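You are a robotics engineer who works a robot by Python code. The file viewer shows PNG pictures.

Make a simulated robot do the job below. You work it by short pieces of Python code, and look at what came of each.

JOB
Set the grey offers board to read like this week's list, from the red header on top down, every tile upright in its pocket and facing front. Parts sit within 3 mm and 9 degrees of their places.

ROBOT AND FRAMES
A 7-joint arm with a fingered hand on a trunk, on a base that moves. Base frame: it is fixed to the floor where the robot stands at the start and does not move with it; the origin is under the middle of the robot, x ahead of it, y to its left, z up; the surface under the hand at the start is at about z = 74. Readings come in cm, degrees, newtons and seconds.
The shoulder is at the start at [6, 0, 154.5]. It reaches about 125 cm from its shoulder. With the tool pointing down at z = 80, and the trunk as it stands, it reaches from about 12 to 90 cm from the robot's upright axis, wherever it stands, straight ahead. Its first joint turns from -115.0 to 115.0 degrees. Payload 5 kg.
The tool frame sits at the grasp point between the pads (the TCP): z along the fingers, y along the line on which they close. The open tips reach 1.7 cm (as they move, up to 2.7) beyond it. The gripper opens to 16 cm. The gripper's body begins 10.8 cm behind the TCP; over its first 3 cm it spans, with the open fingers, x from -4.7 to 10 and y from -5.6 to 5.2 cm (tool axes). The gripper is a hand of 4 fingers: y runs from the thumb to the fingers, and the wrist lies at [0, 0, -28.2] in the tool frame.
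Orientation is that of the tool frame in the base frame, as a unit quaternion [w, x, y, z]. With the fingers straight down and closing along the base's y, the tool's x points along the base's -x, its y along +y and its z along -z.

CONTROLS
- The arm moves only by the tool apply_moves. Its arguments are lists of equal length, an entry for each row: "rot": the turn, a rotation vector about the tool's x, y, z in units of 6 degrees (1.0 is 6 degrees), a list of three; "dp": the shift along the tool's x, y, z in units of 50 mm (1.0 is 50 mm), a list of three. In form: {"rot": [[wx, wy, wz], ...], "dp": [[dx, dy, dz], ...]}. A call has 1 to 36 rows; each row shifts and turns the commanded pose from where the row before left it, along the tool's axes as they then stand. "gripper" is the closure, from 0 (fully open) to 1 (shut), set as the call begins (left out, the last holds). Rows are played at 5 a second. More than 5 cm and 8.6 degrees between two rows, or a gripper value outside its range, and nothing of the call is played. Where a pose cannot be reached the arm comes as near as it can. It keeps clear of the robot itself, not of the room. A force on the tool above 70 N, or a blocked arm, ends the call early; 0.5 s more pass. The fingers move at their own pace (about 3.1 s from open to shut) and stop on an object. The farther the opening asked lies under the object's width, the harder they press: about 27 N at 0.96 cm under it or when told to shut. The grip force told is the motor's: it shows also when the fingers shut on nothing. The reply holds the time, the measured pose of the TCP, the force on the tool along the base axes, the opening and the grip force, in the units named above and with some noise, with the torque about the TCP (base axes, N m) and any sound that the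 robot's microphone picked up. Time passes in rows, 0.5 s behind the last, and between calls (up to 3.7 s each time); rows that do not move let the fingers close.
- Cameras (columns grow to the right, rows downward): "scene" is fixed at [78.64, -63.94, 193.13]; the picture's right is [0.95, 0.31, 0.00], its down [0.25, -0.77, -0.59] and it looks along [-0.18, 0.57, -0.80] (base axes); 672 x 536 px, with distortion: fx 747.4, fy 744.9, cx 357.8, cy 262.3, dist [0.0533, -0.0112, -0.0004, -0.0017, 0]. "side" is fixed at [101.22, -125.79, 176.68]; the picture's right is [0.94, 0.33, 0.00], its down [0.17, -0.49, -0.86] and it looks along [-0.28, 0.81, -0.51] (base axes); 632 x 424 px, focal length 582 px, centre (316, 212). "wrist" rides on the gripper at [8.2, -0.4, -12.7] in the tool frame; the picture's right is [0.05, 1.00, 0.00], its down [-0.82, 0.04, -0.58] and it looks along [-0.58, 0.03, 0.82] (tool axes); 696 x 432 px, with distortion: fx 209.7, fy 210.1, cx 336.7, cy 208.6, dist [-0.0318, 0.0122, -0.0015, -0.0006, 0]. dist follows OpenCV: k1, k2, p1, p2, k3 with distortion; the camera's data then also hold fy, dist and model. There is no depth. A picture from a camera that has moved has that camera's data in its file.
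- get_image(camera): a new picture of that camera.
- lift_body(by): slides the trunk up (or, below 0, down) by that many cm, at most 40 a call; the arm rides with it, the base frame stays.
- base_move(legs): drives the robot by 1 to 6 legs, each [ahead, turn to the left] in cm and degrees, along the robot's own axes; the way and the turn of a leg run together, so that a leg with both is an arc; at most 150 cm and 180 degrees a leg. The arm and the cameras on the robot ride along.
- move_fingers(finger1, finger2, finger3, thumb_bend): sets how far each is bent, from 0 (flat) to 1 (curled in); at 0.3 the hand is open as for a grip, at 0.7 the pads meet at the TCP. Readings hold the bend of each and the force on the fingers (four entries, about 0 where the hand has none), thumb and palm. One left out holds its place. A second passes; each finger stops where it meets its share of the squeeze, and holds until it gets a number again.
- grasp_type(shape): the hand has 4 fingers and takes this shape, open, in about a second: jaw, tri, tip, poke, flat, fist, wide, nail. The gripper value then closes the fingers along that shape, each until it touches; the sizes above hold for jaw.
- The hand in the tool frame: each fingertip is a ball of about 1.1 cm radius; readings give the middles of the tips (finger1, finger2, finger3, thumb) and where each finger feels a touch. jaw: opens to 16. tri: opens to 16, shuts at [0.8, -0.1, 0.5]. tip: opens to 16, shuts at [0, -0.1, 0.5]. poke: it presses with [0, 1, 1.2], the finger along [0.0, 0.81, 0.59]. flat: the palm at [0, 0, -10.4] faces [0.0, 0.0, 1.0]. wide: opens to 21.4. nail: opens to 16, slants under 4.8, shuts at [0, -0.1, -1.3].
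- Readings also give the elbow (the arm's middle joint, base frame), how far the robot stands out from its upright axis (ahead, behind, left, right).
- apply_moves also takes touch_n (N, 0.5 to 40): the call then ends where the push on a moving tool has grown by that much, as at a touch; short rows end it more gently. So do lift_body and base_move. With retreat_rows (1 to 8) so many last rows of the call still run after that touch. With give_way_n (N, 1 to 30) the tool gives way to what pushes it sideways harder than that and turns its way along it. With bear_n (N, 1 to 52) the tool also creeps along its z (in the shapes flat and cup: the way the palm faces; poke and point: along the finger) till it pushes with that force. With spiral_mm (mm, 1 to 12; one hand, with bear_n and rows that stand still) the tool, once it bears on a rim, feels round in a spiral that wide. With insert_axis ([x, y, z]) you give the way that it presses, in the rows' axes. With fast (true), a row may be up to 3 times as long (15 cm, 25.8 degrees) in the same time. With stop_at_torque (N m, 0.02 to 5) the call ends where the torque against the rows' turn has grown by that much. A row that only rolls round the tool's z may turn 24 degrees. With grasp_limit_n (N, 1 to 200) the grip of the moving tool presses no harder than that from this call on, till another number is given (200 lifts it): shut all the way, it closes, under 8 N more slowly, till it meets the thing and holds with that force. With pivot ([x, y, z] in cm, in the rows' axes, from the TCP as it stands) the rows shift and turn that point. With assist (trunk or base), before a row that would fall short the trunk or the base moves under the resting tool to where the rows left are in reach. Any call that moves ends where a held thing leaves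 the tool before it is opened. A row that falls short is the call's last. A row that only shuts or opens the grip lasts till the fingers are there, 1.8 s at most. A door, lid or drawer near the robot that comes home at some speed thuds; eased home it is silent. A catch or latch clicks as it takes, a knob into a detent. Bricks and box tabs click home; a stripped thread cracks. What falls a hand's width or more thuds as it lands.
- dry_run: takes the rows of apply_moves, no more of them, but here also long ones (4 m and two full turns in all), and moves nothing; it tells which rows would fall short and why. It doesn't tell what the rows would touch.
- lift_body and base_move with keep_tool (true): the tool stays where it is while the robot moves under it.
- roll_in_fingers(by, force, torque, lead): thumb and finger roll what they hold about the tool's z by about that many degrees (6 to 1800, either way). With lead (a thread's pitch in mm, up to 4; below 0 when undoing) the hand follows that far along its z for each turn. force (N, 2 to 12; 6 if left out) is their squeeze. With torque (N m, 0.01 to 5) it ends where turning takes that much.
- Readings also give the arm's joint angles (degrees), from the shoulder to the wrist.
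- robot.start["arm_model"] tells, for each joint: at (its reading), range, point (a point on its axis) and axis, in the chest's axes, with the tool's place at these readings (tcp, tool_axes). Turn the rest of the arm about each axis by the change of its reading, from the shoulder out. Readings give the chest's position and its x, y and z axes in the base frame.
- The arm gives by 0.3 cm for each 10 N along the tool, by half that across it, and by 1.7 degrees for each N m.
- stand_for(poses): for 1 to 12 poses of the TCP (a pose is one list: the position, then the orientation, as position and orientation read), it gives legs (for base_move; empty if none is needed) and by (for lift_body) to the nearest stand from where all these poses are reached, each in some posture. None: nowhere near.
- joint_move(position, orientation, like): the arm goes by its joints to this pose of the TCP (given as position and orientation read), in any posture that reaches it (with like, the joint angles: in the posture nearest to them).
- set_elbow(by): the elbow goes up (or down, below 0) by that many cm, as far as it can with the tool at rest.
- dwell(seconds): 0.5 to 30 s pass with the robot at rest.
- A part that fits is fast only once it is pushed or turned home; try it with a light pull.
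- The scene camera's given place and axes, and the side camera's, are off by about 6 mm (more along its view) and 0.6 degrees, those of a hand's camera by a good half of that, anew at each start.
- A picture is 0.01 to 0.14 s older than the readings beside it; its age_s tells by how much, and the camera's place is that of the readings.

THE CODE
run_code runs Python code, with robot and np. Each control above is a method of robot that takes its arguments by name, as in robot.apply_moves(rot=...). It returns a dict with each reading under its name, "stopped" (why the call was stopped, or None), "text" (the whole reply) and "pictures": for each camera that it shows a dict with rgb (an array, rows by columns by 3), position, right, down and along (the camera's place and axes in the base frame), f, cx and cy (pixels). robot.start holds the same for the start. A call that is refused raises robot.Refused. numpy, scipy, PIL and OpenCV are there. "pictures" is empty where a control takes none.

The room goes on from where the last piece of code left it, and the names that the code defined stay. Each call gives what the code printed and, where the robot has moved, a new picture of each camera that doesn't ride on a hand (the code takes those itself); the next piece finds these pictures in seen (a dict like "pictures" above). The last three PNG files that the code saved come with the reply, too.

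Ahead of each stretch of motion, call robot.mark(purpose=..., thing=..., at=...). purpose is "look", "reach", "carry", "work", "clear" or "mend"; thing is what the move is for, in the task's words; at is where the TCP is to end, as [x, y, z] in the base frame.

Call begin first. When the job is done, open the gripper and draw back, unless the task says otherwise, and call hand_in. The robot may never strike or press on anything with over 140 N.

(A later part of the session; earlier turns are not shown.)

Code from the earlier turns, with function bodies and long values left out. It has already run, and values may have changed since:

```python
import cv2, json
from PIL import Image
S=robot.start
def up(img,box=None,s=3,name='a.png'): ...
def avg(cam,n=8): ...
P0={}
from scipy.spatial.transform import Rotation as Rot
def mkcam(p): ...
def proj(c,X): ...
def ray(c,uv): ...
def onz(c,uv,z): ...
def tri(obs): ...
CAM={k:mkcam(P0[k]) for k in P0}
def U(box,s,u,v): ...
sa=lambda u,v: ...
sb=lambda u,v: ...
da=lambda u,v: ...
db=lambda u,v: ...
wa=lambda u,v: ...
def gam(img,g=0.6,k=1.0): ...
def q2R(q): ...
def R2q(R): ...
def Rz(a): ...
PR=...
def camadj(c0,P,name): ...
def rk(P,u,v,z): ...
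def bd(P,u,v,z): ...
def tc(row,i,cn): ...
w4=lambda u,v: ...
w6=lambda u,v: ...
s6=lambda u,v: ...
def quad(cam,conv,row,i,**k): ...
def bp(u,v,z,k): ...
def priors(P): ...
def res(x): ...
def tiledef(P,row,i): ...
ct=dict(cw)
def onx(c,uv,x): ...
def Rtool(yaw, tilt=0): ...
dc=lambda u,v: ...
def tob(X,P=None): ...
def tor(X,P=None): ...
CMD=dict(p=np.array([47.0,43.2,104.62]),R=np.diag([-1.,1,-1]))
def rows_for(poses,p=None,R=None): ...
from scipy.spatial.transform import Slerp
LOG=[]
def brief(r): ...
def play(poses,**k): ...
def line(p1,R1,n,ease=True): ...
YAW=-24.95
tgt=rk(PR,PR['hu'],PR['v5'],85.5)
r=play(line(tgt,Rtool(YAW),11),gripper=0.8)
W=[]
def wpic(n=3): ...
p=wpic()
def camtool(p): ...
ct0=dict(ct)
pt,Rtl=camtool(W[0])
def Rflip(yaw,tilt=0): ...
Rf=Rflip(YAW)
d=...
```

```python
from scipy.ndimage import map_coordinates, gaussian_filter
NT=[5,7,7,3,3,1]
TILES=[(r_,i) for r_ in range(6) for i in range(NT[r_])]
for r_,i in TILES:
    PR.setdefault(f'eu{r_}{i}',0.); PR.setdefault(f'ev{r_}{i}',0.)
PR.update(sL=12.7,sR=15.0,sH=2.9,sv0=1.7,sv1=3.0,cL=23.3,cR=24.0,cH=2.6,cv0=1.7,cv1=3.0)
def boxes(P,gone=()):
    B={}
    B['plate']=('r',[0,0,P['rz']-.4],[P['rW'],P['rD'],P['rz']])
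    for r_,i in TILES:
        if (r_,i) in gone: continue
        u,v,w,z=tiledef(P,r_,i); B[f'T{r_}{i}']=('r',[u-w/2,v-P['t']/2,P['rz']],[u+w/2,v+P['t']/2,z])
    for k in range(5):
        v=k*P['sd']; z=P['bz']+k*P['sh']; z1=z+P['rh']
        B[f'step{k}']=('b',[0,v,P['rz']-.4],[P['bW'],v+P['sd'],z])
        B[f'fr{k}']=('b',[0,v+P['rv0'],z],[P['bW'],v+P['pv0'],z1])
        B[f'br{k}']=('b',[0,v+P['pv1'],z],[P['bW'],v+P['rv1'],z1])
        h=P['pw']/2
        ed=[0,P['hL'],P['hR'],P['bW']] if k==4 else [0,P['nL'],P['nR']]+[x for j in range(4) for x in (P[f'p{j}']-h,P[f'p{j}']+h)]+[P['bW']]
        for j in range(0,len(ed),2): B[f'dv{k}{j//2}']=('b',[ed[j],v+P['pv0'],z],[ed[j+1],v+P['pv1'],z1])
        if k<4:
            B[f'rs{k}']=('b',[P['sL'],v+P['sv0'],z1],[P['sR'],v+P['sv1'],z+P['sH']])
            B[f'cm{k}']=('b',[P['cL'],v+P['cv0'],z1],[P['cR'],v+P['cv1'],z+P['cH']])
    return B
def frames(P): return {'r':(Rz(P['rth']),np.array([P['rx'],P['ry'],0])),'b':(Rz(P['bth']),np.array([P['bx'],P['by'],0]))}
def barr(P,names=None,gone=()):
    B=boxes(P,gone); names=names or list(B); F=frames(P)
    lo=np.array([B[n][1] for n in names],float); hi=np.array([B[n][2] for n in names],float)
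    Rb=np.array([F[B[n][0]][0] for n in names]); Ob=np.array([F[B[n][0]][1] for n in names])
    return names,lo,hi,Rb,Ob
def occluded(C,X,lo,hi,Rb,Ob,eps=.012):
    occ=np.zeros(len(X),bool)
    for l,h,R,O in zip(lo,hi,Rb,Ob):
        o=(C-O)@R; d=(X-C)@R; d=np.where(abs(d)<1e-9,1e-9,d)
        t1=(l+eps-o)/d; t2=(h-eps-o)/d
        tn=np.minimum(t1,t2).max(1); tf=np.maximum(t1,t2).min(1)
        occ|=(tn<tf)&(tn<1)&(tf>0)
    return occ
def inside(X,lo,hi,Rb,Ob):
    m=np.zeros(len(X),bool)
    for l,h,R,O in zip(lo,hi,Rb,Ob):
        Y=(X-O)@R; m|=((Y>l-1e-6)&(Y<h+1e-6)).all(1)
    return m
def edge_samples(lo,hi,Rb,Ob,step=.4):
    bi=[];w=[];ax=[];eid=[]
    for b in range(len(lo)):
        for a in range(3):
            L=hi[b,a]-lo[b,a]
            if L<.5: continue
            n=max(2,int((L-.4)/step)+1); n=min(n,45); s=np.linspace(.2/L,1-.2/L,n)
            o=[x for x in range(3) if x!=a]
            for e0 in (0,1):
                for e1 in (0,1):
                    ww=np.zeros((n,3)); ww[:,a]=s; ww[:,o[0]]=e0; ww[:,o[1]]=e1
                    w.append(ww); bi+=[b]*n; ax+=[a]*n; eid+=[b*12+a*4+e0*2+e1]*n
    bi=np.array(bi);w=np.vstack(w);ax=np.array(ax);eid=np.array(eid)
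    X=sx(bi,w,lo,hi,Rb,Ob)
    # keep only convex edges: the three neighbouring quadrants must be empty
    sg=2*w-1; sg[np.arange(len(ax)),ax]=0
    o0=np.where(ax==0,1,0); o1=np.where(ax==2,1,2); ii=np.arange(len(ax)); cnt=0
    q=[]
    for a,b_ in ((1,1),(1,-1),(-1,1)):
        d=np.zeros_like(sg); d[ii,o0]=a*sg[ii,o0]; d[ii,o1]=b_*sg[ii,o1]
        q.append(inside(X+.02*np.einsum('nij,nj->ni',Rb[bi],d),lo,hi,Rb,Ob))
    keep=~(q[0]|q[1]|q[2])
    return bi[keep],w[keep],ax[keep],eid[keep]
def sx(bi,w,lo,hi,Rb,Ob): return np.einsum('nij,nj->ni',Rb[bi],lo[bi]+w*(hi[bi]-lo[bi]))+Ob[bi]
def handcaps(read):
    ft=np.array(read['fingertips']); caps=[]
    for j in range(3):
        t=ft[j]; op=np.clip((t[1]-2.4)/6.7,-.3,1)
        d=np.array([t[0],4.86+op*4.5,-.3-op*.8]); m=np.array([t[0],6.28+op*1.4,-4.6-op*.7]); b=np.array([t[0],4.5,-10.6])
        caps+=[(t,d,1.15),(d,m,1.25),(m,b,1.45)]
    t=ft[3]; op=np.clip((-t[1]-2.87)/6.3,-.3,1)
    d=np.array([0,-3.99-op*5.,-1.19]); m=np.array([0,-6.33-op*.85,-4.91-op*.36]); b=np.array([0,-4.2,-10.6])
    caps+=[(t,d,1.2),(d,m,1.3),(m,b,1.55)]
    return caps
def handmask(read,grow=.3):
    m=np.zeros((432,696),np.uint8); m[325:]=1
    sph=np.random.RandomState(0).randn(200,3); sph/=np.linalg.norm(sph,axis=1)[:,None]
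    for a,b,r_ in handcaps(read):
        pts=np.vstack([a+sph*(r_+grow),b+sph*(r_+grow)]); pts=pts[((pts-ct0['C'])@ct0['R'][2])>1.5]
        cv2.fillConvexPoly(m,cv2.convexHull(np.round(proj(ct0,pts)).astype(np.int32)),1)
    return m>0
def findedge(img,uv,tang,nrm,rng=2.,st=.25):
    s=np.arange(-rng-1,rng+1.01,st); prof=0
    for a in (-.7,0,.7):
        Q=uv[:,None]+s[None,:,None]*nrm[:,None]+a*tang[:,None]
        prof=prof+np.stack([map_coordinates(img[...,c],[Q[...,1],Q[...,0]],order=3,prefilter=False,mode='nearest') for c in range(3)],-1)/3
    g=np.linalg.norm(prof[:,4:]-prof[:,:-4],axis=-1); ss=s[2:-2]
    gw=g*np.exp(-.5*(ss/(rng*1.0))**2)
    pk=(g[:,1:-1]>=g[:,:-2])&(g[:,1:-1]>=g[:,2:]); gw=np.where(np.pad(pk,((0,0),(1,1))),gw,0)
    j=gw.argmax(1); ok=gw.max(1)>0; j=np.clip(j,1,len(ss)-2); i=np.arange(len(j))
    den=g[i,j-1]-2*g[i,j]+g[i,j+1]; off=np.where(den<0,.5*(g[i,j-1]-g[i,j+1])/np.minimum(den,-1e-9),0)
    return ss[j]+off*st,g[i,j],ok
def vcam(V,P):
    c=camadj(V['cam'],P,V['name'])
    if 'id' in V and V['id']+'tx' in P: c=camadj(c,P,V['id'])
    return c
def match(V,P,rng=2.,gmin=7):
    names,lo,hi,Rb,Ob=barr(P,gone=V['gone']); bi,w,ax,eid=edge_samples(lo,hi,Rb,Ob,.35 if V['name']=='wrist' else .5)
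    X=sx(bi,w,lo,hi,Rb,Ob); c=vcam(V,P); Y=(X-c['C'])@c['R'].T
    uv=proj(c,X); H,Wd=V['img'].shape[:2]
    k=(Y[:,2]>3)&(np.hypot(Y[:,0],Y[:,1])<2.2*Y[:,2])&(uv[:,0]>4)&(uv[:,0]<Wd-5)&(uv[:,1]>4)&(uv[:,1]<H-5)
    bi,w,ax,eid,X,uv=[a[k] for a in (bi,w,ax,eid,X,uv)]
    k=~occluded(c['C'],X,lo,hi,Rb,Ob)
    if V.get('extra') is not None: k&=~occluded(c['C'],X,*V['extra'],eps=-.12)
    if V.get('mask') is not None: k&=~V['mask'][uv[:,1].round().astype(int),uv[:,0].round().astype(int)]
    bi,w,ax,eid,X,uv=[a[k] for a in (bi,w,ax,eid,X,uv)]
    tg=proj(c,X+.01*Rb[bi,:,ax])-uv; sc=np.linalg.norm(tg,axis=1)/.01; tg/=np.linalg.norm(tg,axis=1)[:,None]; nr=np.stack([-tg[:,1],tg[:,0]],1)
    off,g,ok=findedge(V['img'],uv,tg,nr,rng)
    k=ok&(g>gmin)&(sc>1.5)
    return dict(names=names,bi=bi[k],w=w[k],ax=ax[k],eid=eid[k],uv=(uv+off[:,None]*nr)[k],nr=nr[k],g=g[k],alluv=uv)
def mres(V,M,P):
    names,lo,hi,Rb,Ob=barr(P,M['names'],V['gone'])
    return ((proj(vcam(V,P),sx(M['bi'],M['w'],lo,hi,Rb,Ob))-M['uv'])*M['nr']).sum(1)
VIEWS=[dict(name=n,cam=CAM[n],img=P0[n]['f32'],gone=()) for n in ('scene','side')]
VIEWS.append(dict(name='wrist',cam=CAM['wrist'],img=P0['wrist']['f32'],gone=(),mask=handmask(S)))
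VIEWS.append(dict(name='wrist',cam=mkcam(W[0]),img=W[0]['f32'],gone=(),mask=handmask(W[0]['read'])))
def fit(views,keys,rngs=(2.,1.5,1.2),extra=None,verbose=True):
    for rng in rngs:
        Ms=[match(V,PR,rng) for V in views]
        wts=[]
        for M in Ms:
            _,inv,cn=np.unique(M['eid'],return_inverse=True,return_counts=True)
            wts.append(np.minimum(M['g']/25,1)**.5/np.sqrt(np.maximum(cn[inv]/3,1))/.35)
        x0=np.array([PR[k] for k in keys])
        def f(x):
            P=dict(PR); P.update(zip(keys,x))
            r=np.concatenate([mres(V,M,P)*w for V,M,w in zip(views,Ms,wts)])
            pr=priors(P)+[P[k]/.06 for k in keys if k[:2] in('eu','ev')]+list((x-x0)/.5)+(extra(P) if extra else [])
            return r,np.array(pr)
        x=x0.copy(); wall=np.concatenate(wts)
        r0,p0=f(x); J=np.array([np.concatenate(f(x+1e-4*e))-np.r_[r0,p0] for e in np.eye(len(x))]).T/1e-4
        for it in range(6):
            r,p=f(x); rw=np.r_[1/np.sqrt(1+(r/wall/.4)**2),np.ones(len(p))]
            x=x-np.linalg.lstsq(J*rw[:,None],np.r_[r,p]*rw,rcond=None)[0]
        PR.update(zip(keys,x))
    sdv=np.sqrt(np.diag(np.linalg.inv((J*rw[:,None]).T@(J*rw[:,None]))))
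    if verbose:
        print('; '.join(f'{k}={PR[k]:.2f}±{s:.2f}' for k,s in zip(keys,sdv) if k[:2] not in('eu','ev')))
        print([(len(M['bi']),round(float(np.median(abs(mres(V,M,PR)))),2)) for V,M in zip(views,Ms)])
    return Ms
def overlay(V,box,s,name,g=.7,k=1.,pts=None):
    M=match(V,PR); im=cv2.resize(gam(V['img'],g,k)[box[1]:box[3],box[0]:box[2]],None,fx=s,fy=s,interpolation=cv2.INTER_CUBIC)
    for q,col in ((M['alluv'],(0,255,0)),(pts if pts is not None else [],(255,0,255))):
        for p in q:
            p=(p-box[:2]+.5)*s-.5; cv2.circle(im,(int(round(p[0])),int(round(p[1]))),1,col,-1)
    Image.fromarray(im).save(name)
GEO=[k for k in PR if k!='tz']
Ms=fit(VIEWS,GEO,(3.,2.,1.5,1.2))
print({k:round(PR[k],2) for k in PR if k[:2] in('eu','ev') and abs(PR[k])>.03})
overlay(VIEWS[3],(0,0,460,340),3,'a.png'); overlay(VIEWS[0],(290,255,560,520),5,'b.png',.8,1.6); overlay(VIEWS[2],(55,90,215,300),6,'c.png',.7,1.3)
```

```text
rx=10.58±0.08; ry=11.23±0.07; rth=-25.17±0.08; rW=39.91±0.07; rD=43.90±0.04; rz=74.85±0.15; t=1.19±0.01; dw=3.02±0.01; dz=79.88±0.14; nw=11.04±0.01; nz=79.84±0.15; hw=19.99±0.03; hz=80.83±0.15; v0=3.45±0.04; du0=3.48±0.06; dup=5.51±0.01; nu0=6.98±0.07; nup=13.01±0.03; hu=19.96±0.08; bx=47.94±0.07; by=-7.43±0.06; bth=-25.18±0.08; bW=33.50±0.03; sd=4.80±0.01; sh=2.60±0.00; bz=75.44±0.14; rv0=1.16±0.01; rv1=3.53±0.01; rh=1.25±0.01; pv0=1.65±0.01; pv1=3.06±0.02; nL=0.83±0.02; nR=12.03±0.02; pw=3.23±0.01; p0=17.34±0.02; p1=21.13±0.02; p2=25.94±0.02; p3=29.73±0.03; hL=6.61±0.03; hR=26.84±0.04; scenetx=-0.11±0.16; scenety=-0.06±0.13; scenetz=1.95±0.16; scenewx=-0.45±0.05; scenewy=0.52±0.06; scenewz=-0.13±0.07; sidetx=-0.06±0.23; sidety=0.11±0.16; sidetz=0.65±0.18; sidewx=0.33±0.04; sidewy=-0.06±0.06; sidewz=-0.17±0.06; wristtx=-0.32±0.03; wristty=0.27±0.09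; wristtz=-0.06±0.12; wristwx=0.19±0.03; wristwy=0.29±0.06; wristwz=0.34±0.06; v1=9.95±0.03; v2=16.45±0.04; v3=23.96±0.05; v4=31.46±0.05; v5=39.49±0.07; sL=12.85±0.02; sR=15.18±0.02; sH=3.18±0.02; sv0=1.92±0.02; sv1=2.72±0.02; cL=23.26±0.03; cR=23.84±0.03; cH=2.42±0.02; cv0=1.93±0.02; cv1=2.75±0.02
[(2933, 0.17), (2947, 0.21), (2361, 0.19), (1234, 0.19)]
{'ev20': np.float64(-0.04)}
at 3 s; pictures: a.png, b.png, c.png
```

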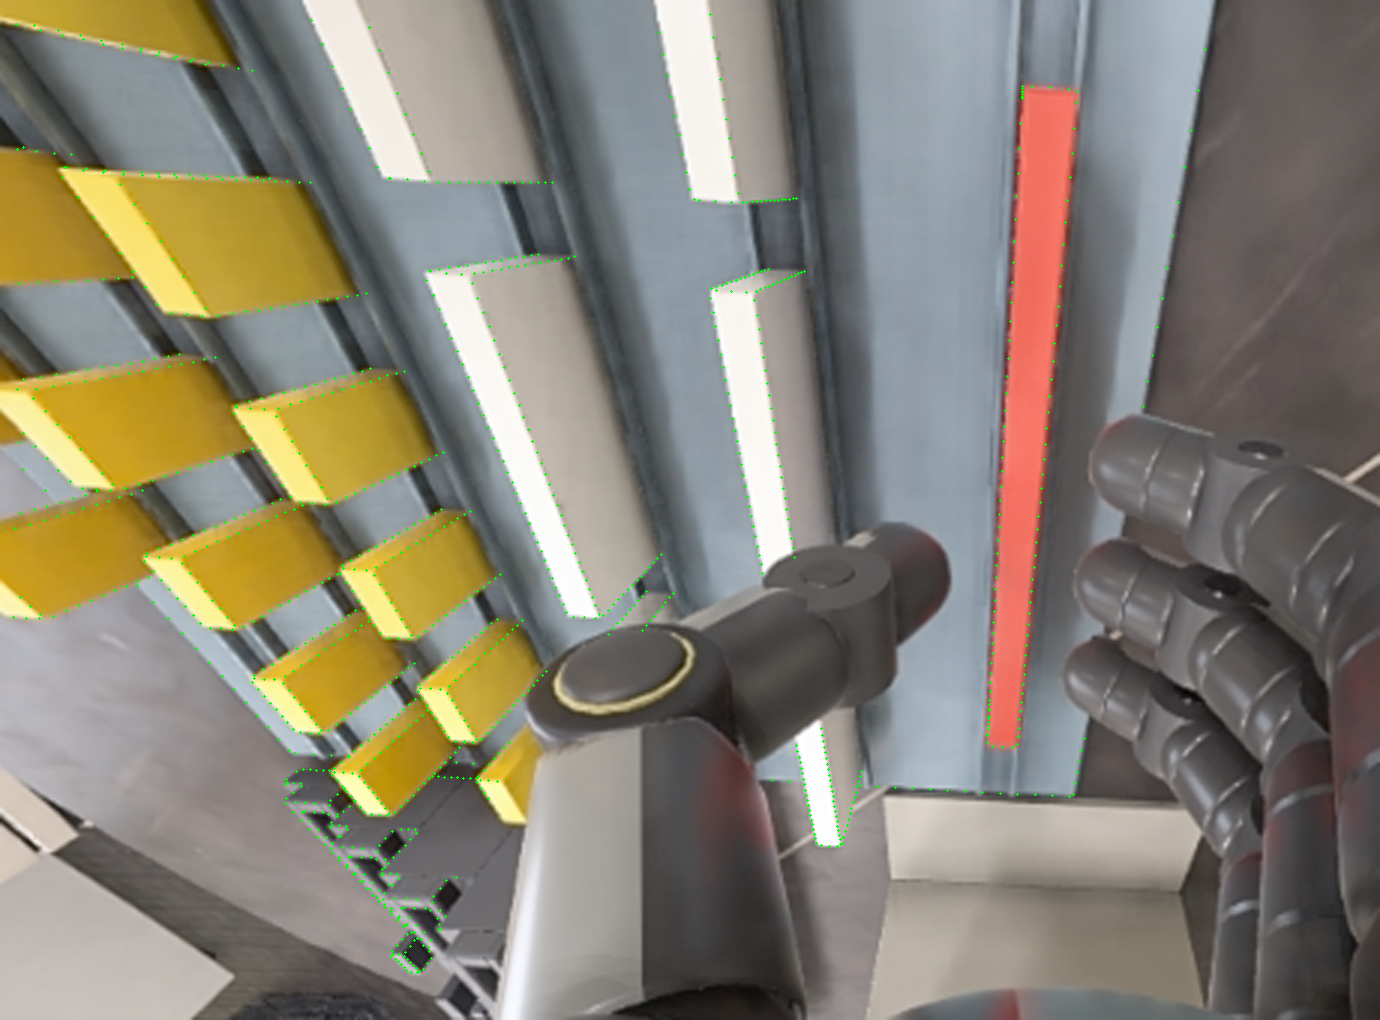

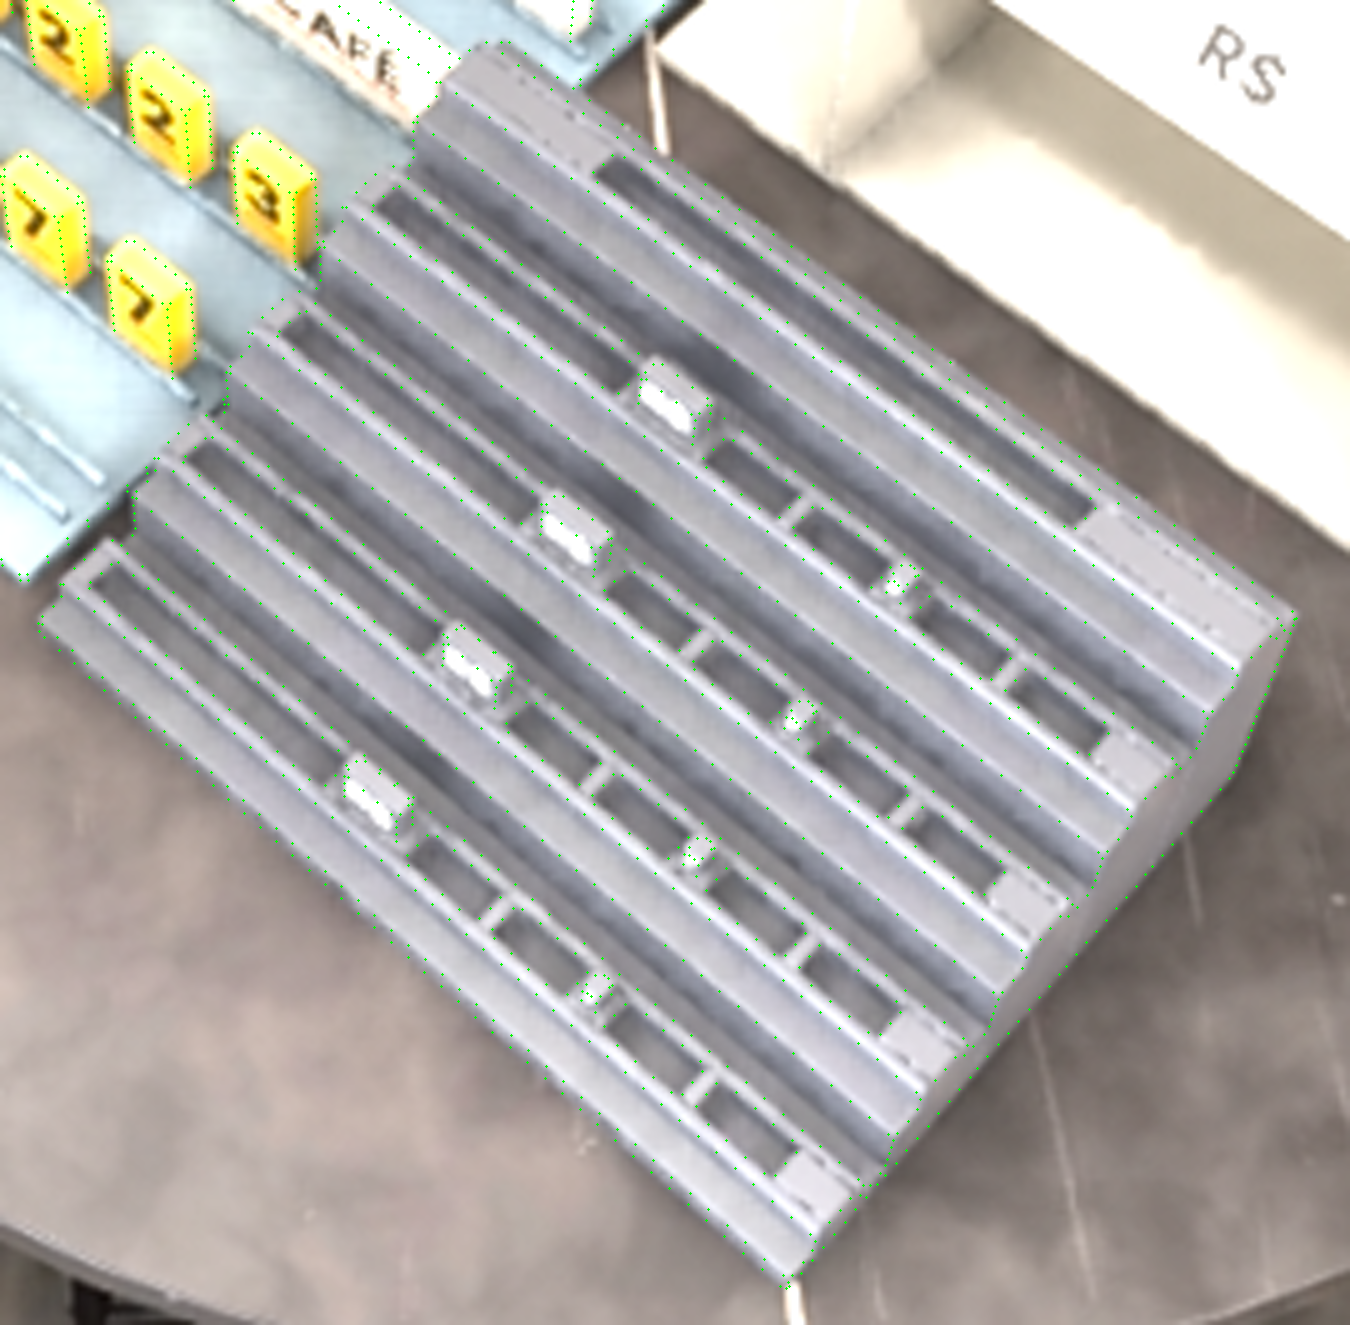

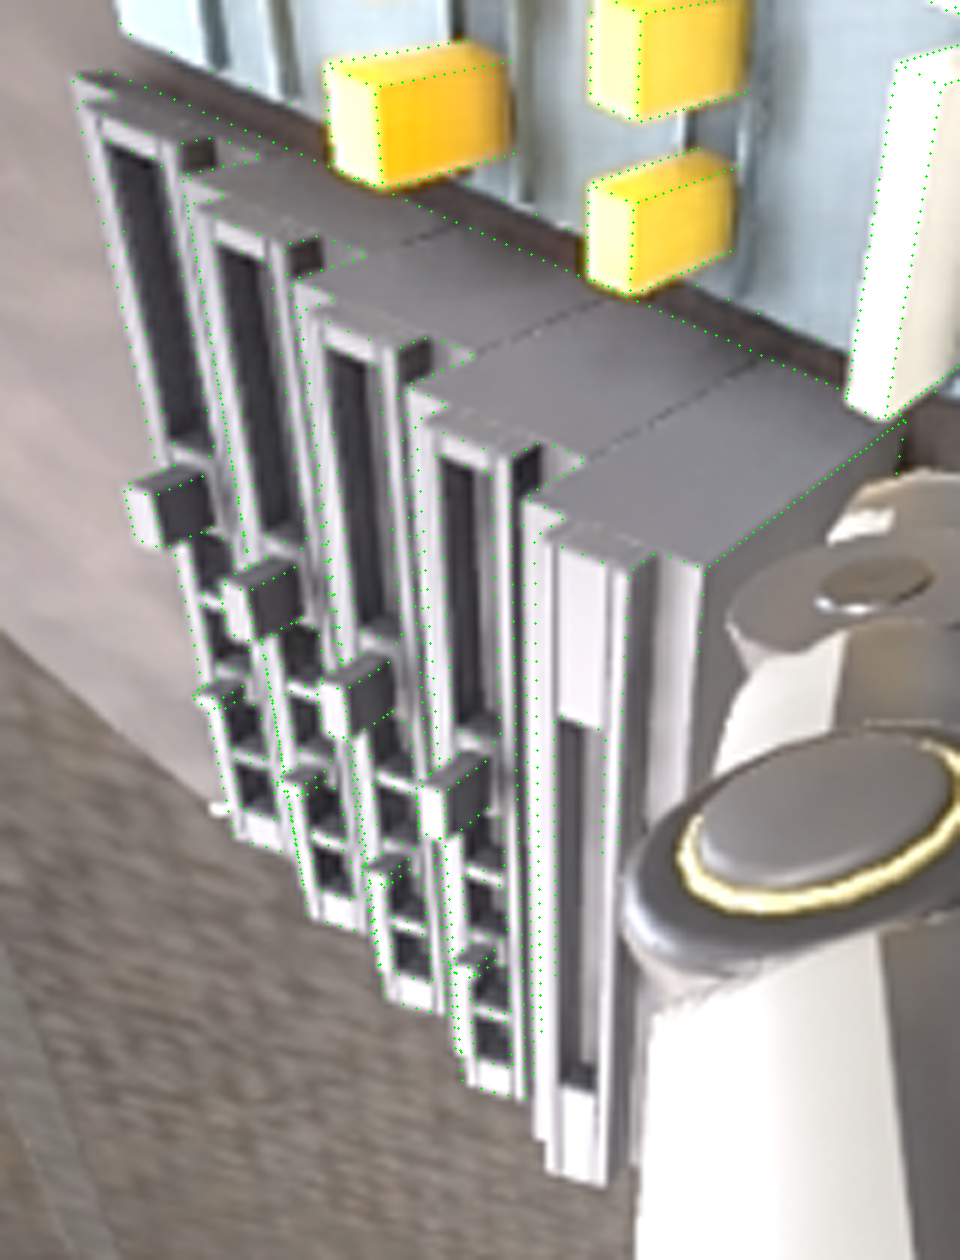

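```python
def silh(c,X,r_,a0=0,a1=360,n=60):
    d=np.asarray(X)-c['C']; L=np.linalg.norm(d); d/=L
    e1=c['R'][0]-d*(c['R'][0]@d); e1/=np.linalg.norm(e1); e2=np.cross(d,e1)
    a=np.radians(np.linspace(a0,a1,n)); s=r_/L
    return proj(c,c['C']+d*np.sqrt(1-s*s)+s*(np.cos(a)[:,None]*e1+np.sin(a)[:,None]*e2))
cta=camadj(ct0,PR,'wrist'); print(cta['C'])
ft=np.array(W[0]['read']['fingertips'])
pts=np.vstack([silh(cta,t,r_) for t,r_ in zip(ft,[1.1,1.1,1.1,1.2])])
overlay(VIEWS[3],(270,125,430,255),8,'a.png',.6,1,pts)
```

```text
[  7.998  -0.707 -12.899]
at 3 s; pictures: a.png
```

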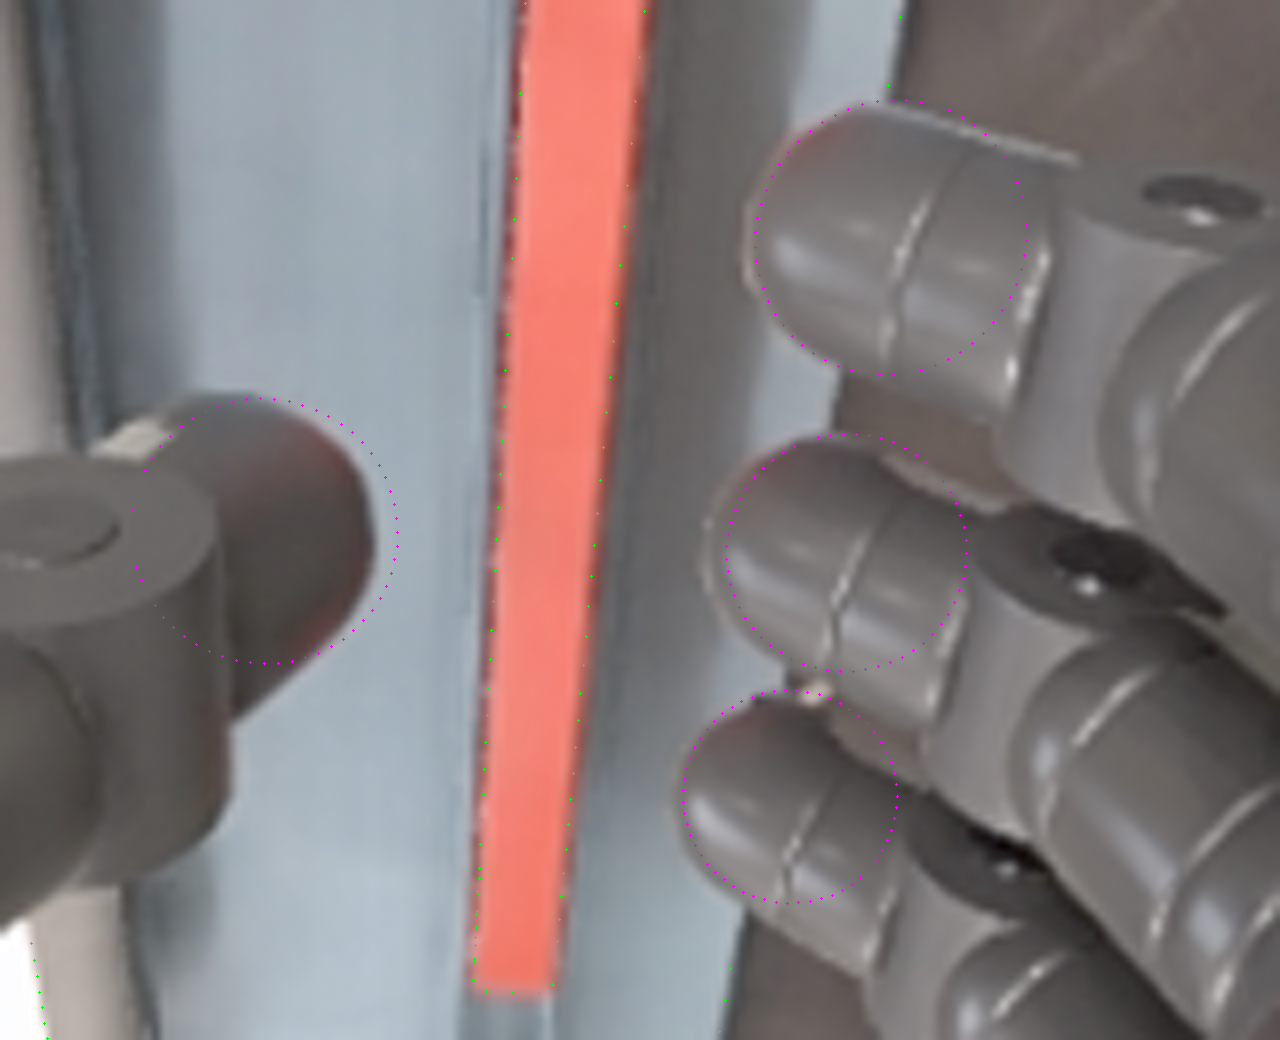

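```python
from scipy.interpolate import BSpline
TOFF=np.array([0,-.15,0])   # true pinch frame in the camera-derived tool frame
def truepose(p):
    a,R=camtool(p); return a+R@TOFF,R
def spath(ctrl,Rs=None,vmax=4.2,acc=1.3,rmax=7.5,v0=0.,v1=0.,p0=None,R0=None):
    """ctrl: control points after the present pose; Rs: list of (share of the way, R)"""
    p0=CMD['p'] if p0 is None else p0; R0=CMD['R'] if R0 is None else R0
    C=np.vstack([p0]+[np.asarray(c,float) for c in ctrl]); k=min(2,len(C)-1)
    t=np.r_[[0]*k,np.linspace(0,1,len(C)-k+1),[1]*k]; X=BSpline(t,C,k)(np.linspace(0,1,600))
    s=np.r_[0,np.cumsum(np.linalg.norm(np.diff(X,axis=0),axis=1))]; L=s[-1]
    ss=np.linspace(0,L,400); X=np.stack([np.interp(ss,s,X[:,i]) for i in range(3)],1); ds=ss[1]
    Rs=[(0,R0)]+list(Rs or [])
    if Rs[-1][0]<1: Rs.append((1,Rs[-1][1]))
    RR=Slerp([a for a,b in Rs],Rot.from_matrix([b for a,b in Rs]))(np.linspace(0,1,400))
    dr=np.degrees((RR[:-1].inv()*RR[1:]).magnitude())/ds; dr=np.r_[dr,dr[-1]]
    kap=np.r_[0,np.linalg.norm(np.diff(X,2,axis=0),axis=1)/ds**2,0]
    v=np.minimum(np.minimum(vmax,np.sqrt(acc/np.maximum(kap,1e-6))),rmax/np.maximum(dr,1e-6)); v[0]=v0; v[-1]=v1
    for i in range(1,400): v[i]=min(v[i],np.sqrt(v[i-1]**2+2*acc*ds))
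    for i in range(398,-1,-1): v[i]=min(v[i],np.sqrt(v[i+1]**2+2*acc*.7*ds))
    T=np.r_[0,np.cumsum(2*ds/(v[1:]+v[:-1]))]; n=int(np.ceil(T[-1])); f=np.interp(np.arange(1,n+1)/n*T[-1],T,np.linspace(0,1,400))
    sl=Slerp(np.linspace(0,1,400),RR)
    return [(np.array([np.interp(a*L,ss,X[:,i]) for i in range(3)]),sl(min(a,1.)).as_matrix()) for a in f]
GONE=[]; PLACED={}
def pocket(k,j,P=None):
    P=P or PR
    u=(P['hL']+P['hR'])/2 if j=='h' else (P['nL']+P['nR'])/2 if j=='n' else P[f'p{j}']
    return np.array([u,k*P['sd']+(P['pv0']+P['pv1'])/2,P['bz']+k*P['sh']])
def tsize(t): return np.array([3,1.2,5.]) if t[0]<3 else np.array([11,1.2,5.]) if t[0]<5 else np.array([20,1.2,6.])
def placed_boxes():
    lo=[];hi=[]
    for t,(k,j) in PLACED.items():
        c=pocket(k,j); s=tsize(t); lo.append(c-[s[0]/2,.6,0]); hi.append(c+[s[0]/2,.6,s[2]])
    R,O=frames(PR)['b']; n=len(lo)
    return np.array(lo).reshape(n,3),np.array(hi).reshape(n,3),np.array([R]*n).reshape(n,3,3),np.array([O]*n).reshape(n,3)
def obstacles(skip=()):
    names,lo,hi,Rb,Ob=barr(PR,gone=list(GONE)+list(skip)); a=placed_boxes()
    names=names+[f'P{k}{j}' for k,j in PLACED.values()]+['sign']
    Rs=Rz(PR['bth'])@Rot.from_euler('x',-26.4,degrees=True).as_matrix()
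    return names,np.vstack([lo,a[0],[[0,0,0]]]),np.vstack([hi,a[1],[[43.5,.5,30.7]]]),np.concatenate([Rb,a[2],[Rs]]),np.vstack([Ob,a[3],[bd(PR,-1.5,34.5,89.4)]])
def handpts(width):
    ft=[[x,1.1+width/2*.87,.55] for x in (3,0,-3)]+[[0,-1.3-width/2,.35]]
    Pn=[];rad=[];lab=[]
    for i,(a,b,r_) in enumerate(handcaps(dict(fingertips=ft))):
        for s in np.linspace(0,1,9): Pn.append(a+(b-a)*s); rad.append(r_ if (i%3 or s>0) else r_-.05); lab.append(['f1','f2','f3','th'][i//3]+'.'+str(i%3))
    for x in (-2,0,2):
        for y in (-3,0,3): Pn.append([x,y,-13.2]); rad.append(2.8); lab.append('palm')
    Pn.append([8.4,-.4,-13.]); rad.append(2.); lab.append('cam')
    return np.array(Pn,float),np.array(rad),lab
def clear(poses,width,held=None,skip=(),p0=None,R0=None,sub=3):
    names,lo,hi,Rb,Ob=obstacles(skip); Pn,rad,lab=handpts(width); nh=len(Pn)
    if held is not None:
        c,Rh,s=held; g=np.array([[x,y,z] for x in np.linspace(-s[0]/2,s[0]/2,int(s[0]*2)+1) for y in (-.6,.6) for z in (0,s[2]/2,s[2])])
        Pn=np.vstack([Pn,g@Rh.T+c]); rad=np.r_[rad,np.zeros(len(g))]; lab=lab+['tile']*len(g)
    out=[]; pp=CMD['p'] if p0 is None else p0; Rp=CMD['R'] if R0 is None else R0
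    for p,R in poses:
        best=[(99,''),(99,'')]
        for a in np.arange(1,sub+1)/sub:
            X=Pn@(Rp*(1-a)+R*a).T+pp*(1-a)+p*a
            Y=np.einsum('bni,bij->bnj',X[None]-Ob[:,None],Rb); q=np.maximum(lo[:,None]-Y,Y-hi[:,None])
            D=np.linalg.norm(np.maximum(q,0),axis=-1)+np.minimum(q.max(-1),0)-rad
            for m,sl in enumerate((slice(0,nh),slice(nh,None))):
                d=D[:,sl]
                if d.size:
                    b,n=np.unravel_index(d.argmin(),d.shape)
                    if d[b,n]<best[m][0]: best[m]=(round(float(d[b,n]),2),lab[sl][n]+'/'+names[b])
        out.append(best); pp,Rp=p,R
    return out
def showclear(c): print(' | '.join(f'{a[0]} {a[1]}'+(f', {b[0]} {b[1]}' if b[0]<99 else '') for a,b in c))
def tiletop(t):
    u,v,w,z=tiledef(PR,*t); return rk(PR,u,v,z)
YAW=-25.18
pt,Rtl=truepose(W[0]); ERRP=pt-CMD['p']; ERRR=Rtl@CMD['R'].T
print('true',pt,'err',ERRP,'header',tiletop((5,0)),tor(pt))
g=tiletop((5,0))+[0,0,-.85]
g=g+Rz(YAW)@np.array([0,.1,0])
path=spath([g-ERRP],[(1,Rtool(YAW))],vmax=2)
showclear(clear(path,3.2,skip=[(5,0)]))
robot.mark(purpose='reach',thing='red header OFERTAS',at=g.tolist())
r=play(path)
p=wpic(); print(tor(truepose(p)[0]))
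up(gam(p['f32'],.75),None,2,'a.png')
```

```text
true [45.202 38.63  85.429] err [-0.066 -0.326 -0.071] header [45.44  38.474 80.831] [19.681 39.526 85.429]
5.67 th.0/T41 | 4.64 th.0/T41 | 3.52 th.1/T41 | 2.9 th.1/T41 | 2.71 th.1/T41
t=4.1 stop=None p=[45.52, 38.84, 80.12] F=[0.1, 1.1, -0.2] T=[0.0, 0.01, 0.01] w=3.23 gf=0.0
[19.944 39.617 80.046]
at 4 s; pictures: scene, side, a.png
```

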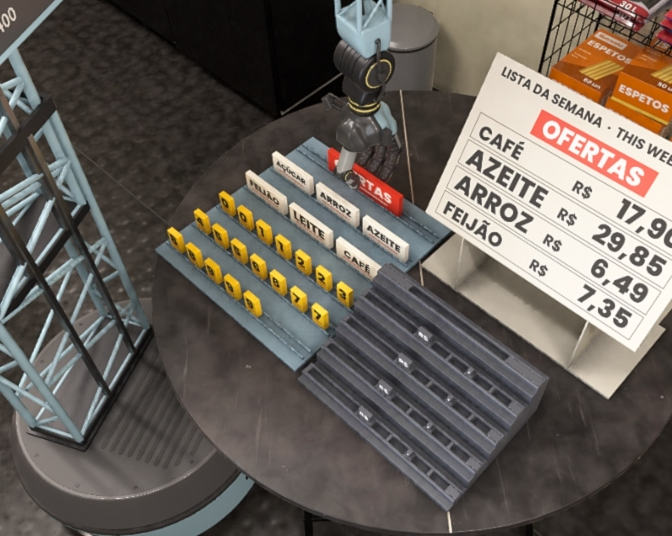

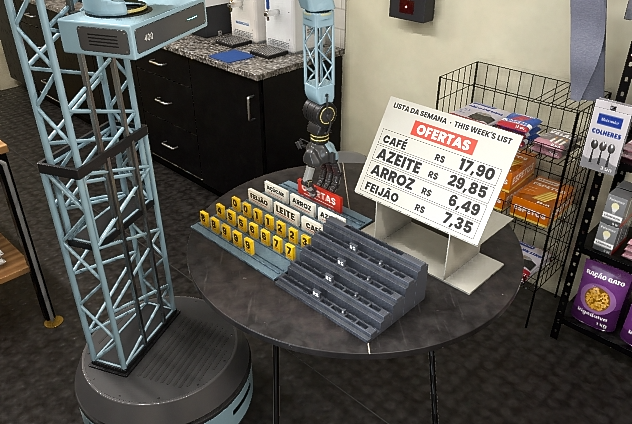

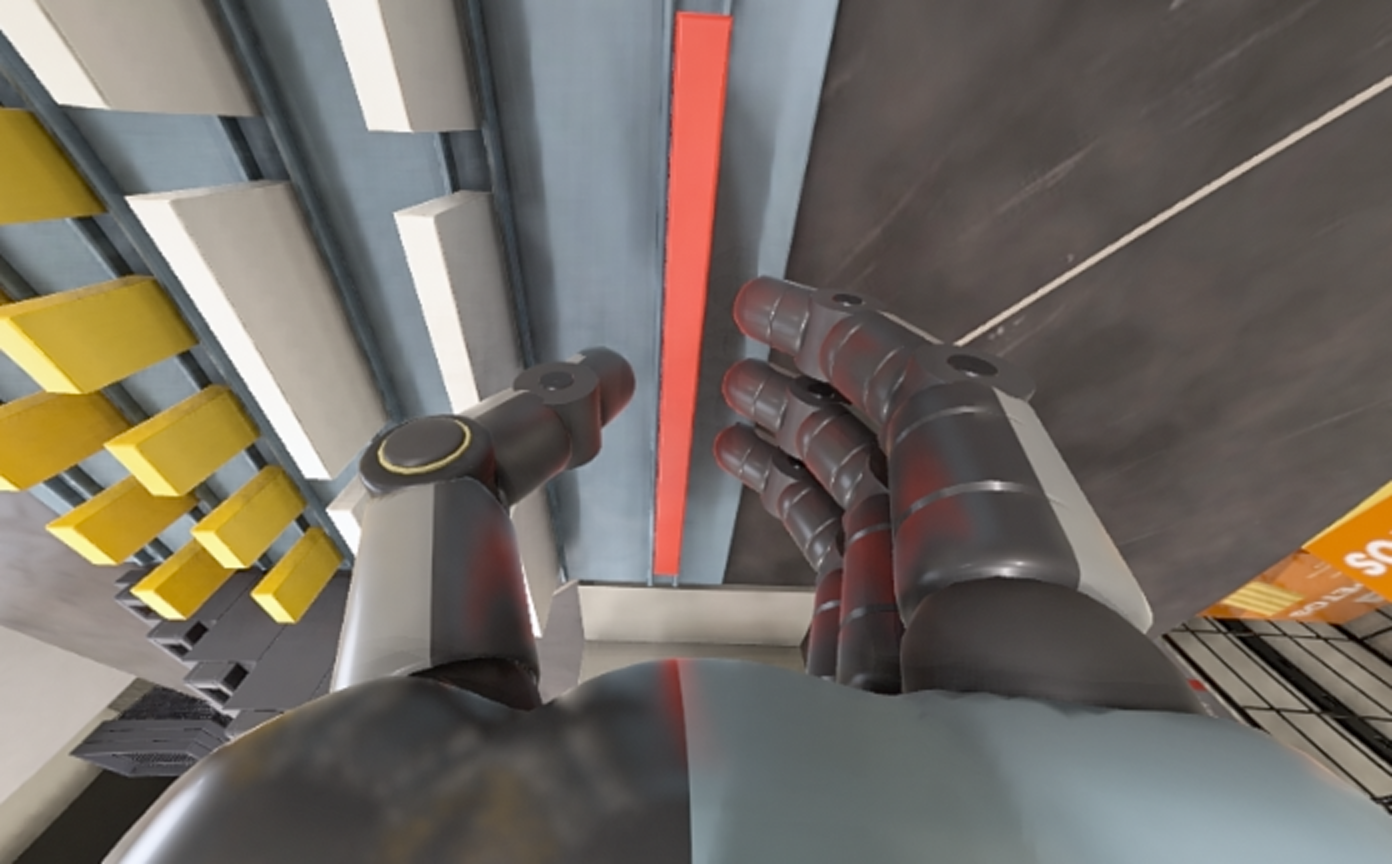

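```python
VIEWS.append(dict(name='wrist',cam=mkcam(W[-1]),img=W[-1]['f32'],gone=(),mask=handmask(W[-1]['read'])))
print(W[-1]['read']['fingertips'])
r=play([(CMD['p'],CMD['R'])],gripper=1.0,grasp_limit_n=14)
print(r['text'])
p=wpic(); print(tor(truepose(p)[0]))
up(gam(p['f32'],.75),None,2,'a.png')
```

```text
[[2.95, 2.65, 0.55], [-0.06, 2.62, 0.69], [-3.0, 2.58, 0.59], [-0.01, -2.9, 0.38]]
t=5.6 stop=None p=[45.59, 38.8, 80.04] F=[0.1, 0.1, -0.3] T=[0.02, 0.0, 0.01] w=0.78 gf=13.8
time: 5.6
position: [45.59, 38.8, 80.04]
orientation: [0.0, 0.219, 0.976, 0.002]
contact_force: [0.1, 0.1, -0.3]
mean force: [0.19, -0.12, 0.23]
wrist_torque: [0.02, 0.0, 0.01]
gripper_width: 0.78
gripper_force: 13.8
shape: jaw
bend: [0.69, 0.69, 0.68, 0.67]
finger forces: [2.9, 3.2, 3.4, 0.0, 9.1, 0.1]
fingertips: [[3.07, 1.33, 0.56], [0.0, 1.28, 0.64], [-3.03, 1.43, 0.68], [-0.02, -1.65, 0.35]]
touch: [[2.95, 0.52, 0.57], [0.05, 0.55, 0.63], [-2.97, 0.52, 0.63], [0.08, -0.72, 0.39]]
joint angles: [-44.3, 85.3, 0.2, 93.7, -10.0, 0.9, -10.5]
elbow: [42.0, 34.86, 154.61]
joints allow a turn about the tool's z of: [270.0, -230.0]
trunk travel left (down, up): [-90.0, 9.0]
robot x, y, heading: [-0.13, 0.06, 0.1]
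stands out: [52.8, 31.0, 46.6, 35.0]
chest position: [0.04, 0.18, 154.48]
chest axes: [[1.0, 0.0, -0.0001], [0.0, 1.0, -0.0004], [0.0001, 0.0004, 1.0]]
[19.744 39.648 80.118]
at 6 s; pictures: scene, side, a.png
```

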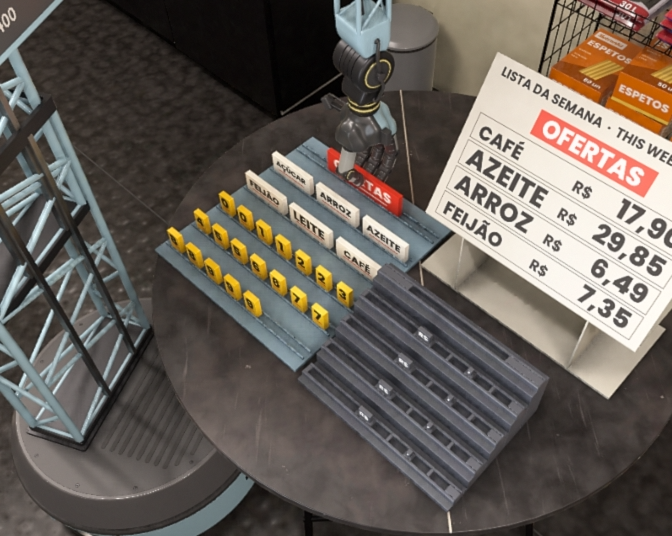

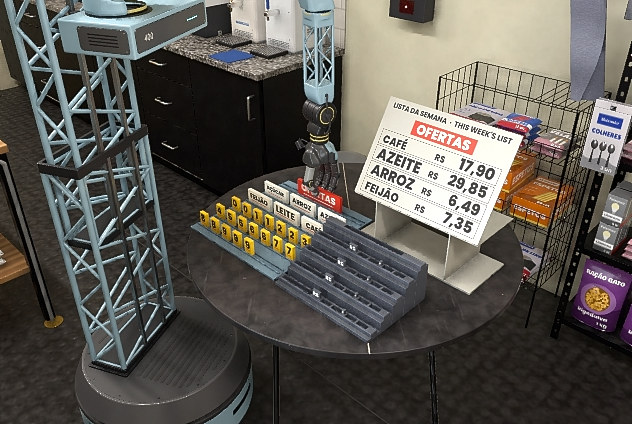

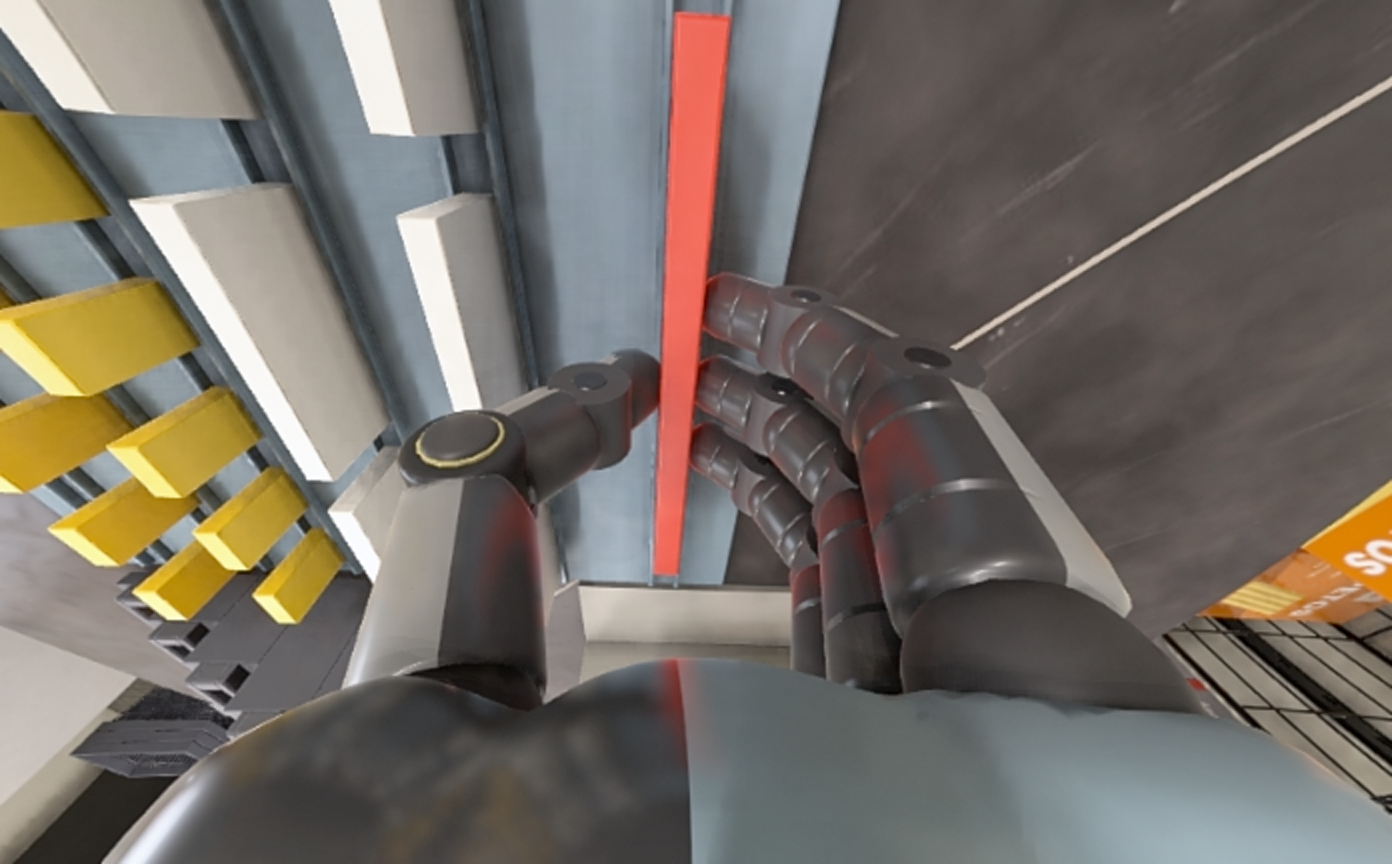

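```python
held=(np.array([0,-.1,5.2]),np.diag([-1.,1,-1]),tsize((5,0)))   # bottom centre and axes of the tile in the tool frame
GONE.append((5,0))
pk=pocket(4,'h'); hov=bd(PR,pk[0],pk[1]+.1,pk[2]+1.25+1.0+5.2)
p0=CMD['p']
path=spath([p0+[0,0,9],rk(PR,24,22,95.5)-ERRP,hov+[0,0,3.2]-ERRP,hov-ERRP],[(1,Rtool(YAW))])
showclear(clear([(a+ERRP,b) for a,b in path],.8,held,p0=p0+ERRP)); print(len(path))
```

```text
3.09 th.1/T41, 0.13 tile/plate | 3.69 th.1/T41, 1.13 tile/plate | 4.87 th.1/T41, 3.27 tile/plate | 6.27 th.0/T41, 5.16 tile/T42 | 8.0 th.0/T41, 5.1 tile/T42 | 9.93 th.0/T41, 6.23 tile/T42 | 11.22 f1.0/T41, 7.71 tile/T40 | 11.6 f3.2/sign, 6.97 tile/br4 | 10.0 f3.2/sign, 3.94 tile/br4 | 8.78 f3.1/sign, 3.09 tile/br4 | 7.39 f3.0/br4, 3.33 tile/br4 | 7.25 f3.0/br4, 3.58 tile/dv40 | 7.33 f3.0/br4, 3.72 tile/dv40 | 7.3 f3.0/br4, 3.71 tile/br4 | 7.04 f3.0/br4, 3.46 tile/br4 | 6.56 f3.0/br4, 3.0 tile/br4 | 5.85 f3.0/br4, 2.28 tile/dv40 | 4.97 f3.0/br4, 1.41 tile/dv40 | 4.56 f3.0/br4, 1.0 tile/br4
19
at 6 s; pictures: none, as the robot has not moved
```

```python
robot.mark(purpose='carry',thing='red header OFERTAS',at=(hov-[0,0,2.25]).tolist())
r=play(path)
print(r['joint angles'],r['finger forces'])
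p=wpic(); print(tob(truepose(p)[0]),tob(hov),np.degrees(Rot.from_matrix(truepose(p)[1]@Rtool(YAW).T).as_rotvec()))
up(gam(p['f32'],.75),None,2,'a.png')
V=dict(name='wrist',cam=mkcam(p),img=p['f32'],gone=tuple(GONE),mask=handmask(p['read']))
overlay(V,(100,0,450,330),4,'b.png',.7,1.2)
```

```text
t=9.8 stop=None p=[72.33, 5.23, 93.58] F=[-0.2, 0.0, -1.1] T=[-0.02, -0.03, 0.01] w=0.78 gf=14.1
[3.4, 74.2, 10.4, 89.7, -31.4, 19.0, -35.3] [4.0, 3.9, 4.1, 0.1, 11.9, 0.0]
[16.788 21.534 93.45 ] [16.72  21.639 93.277] [ 0.23  -0.024 -0.228]
at 10 s; pictures: scene, side, a.png, b.png
```

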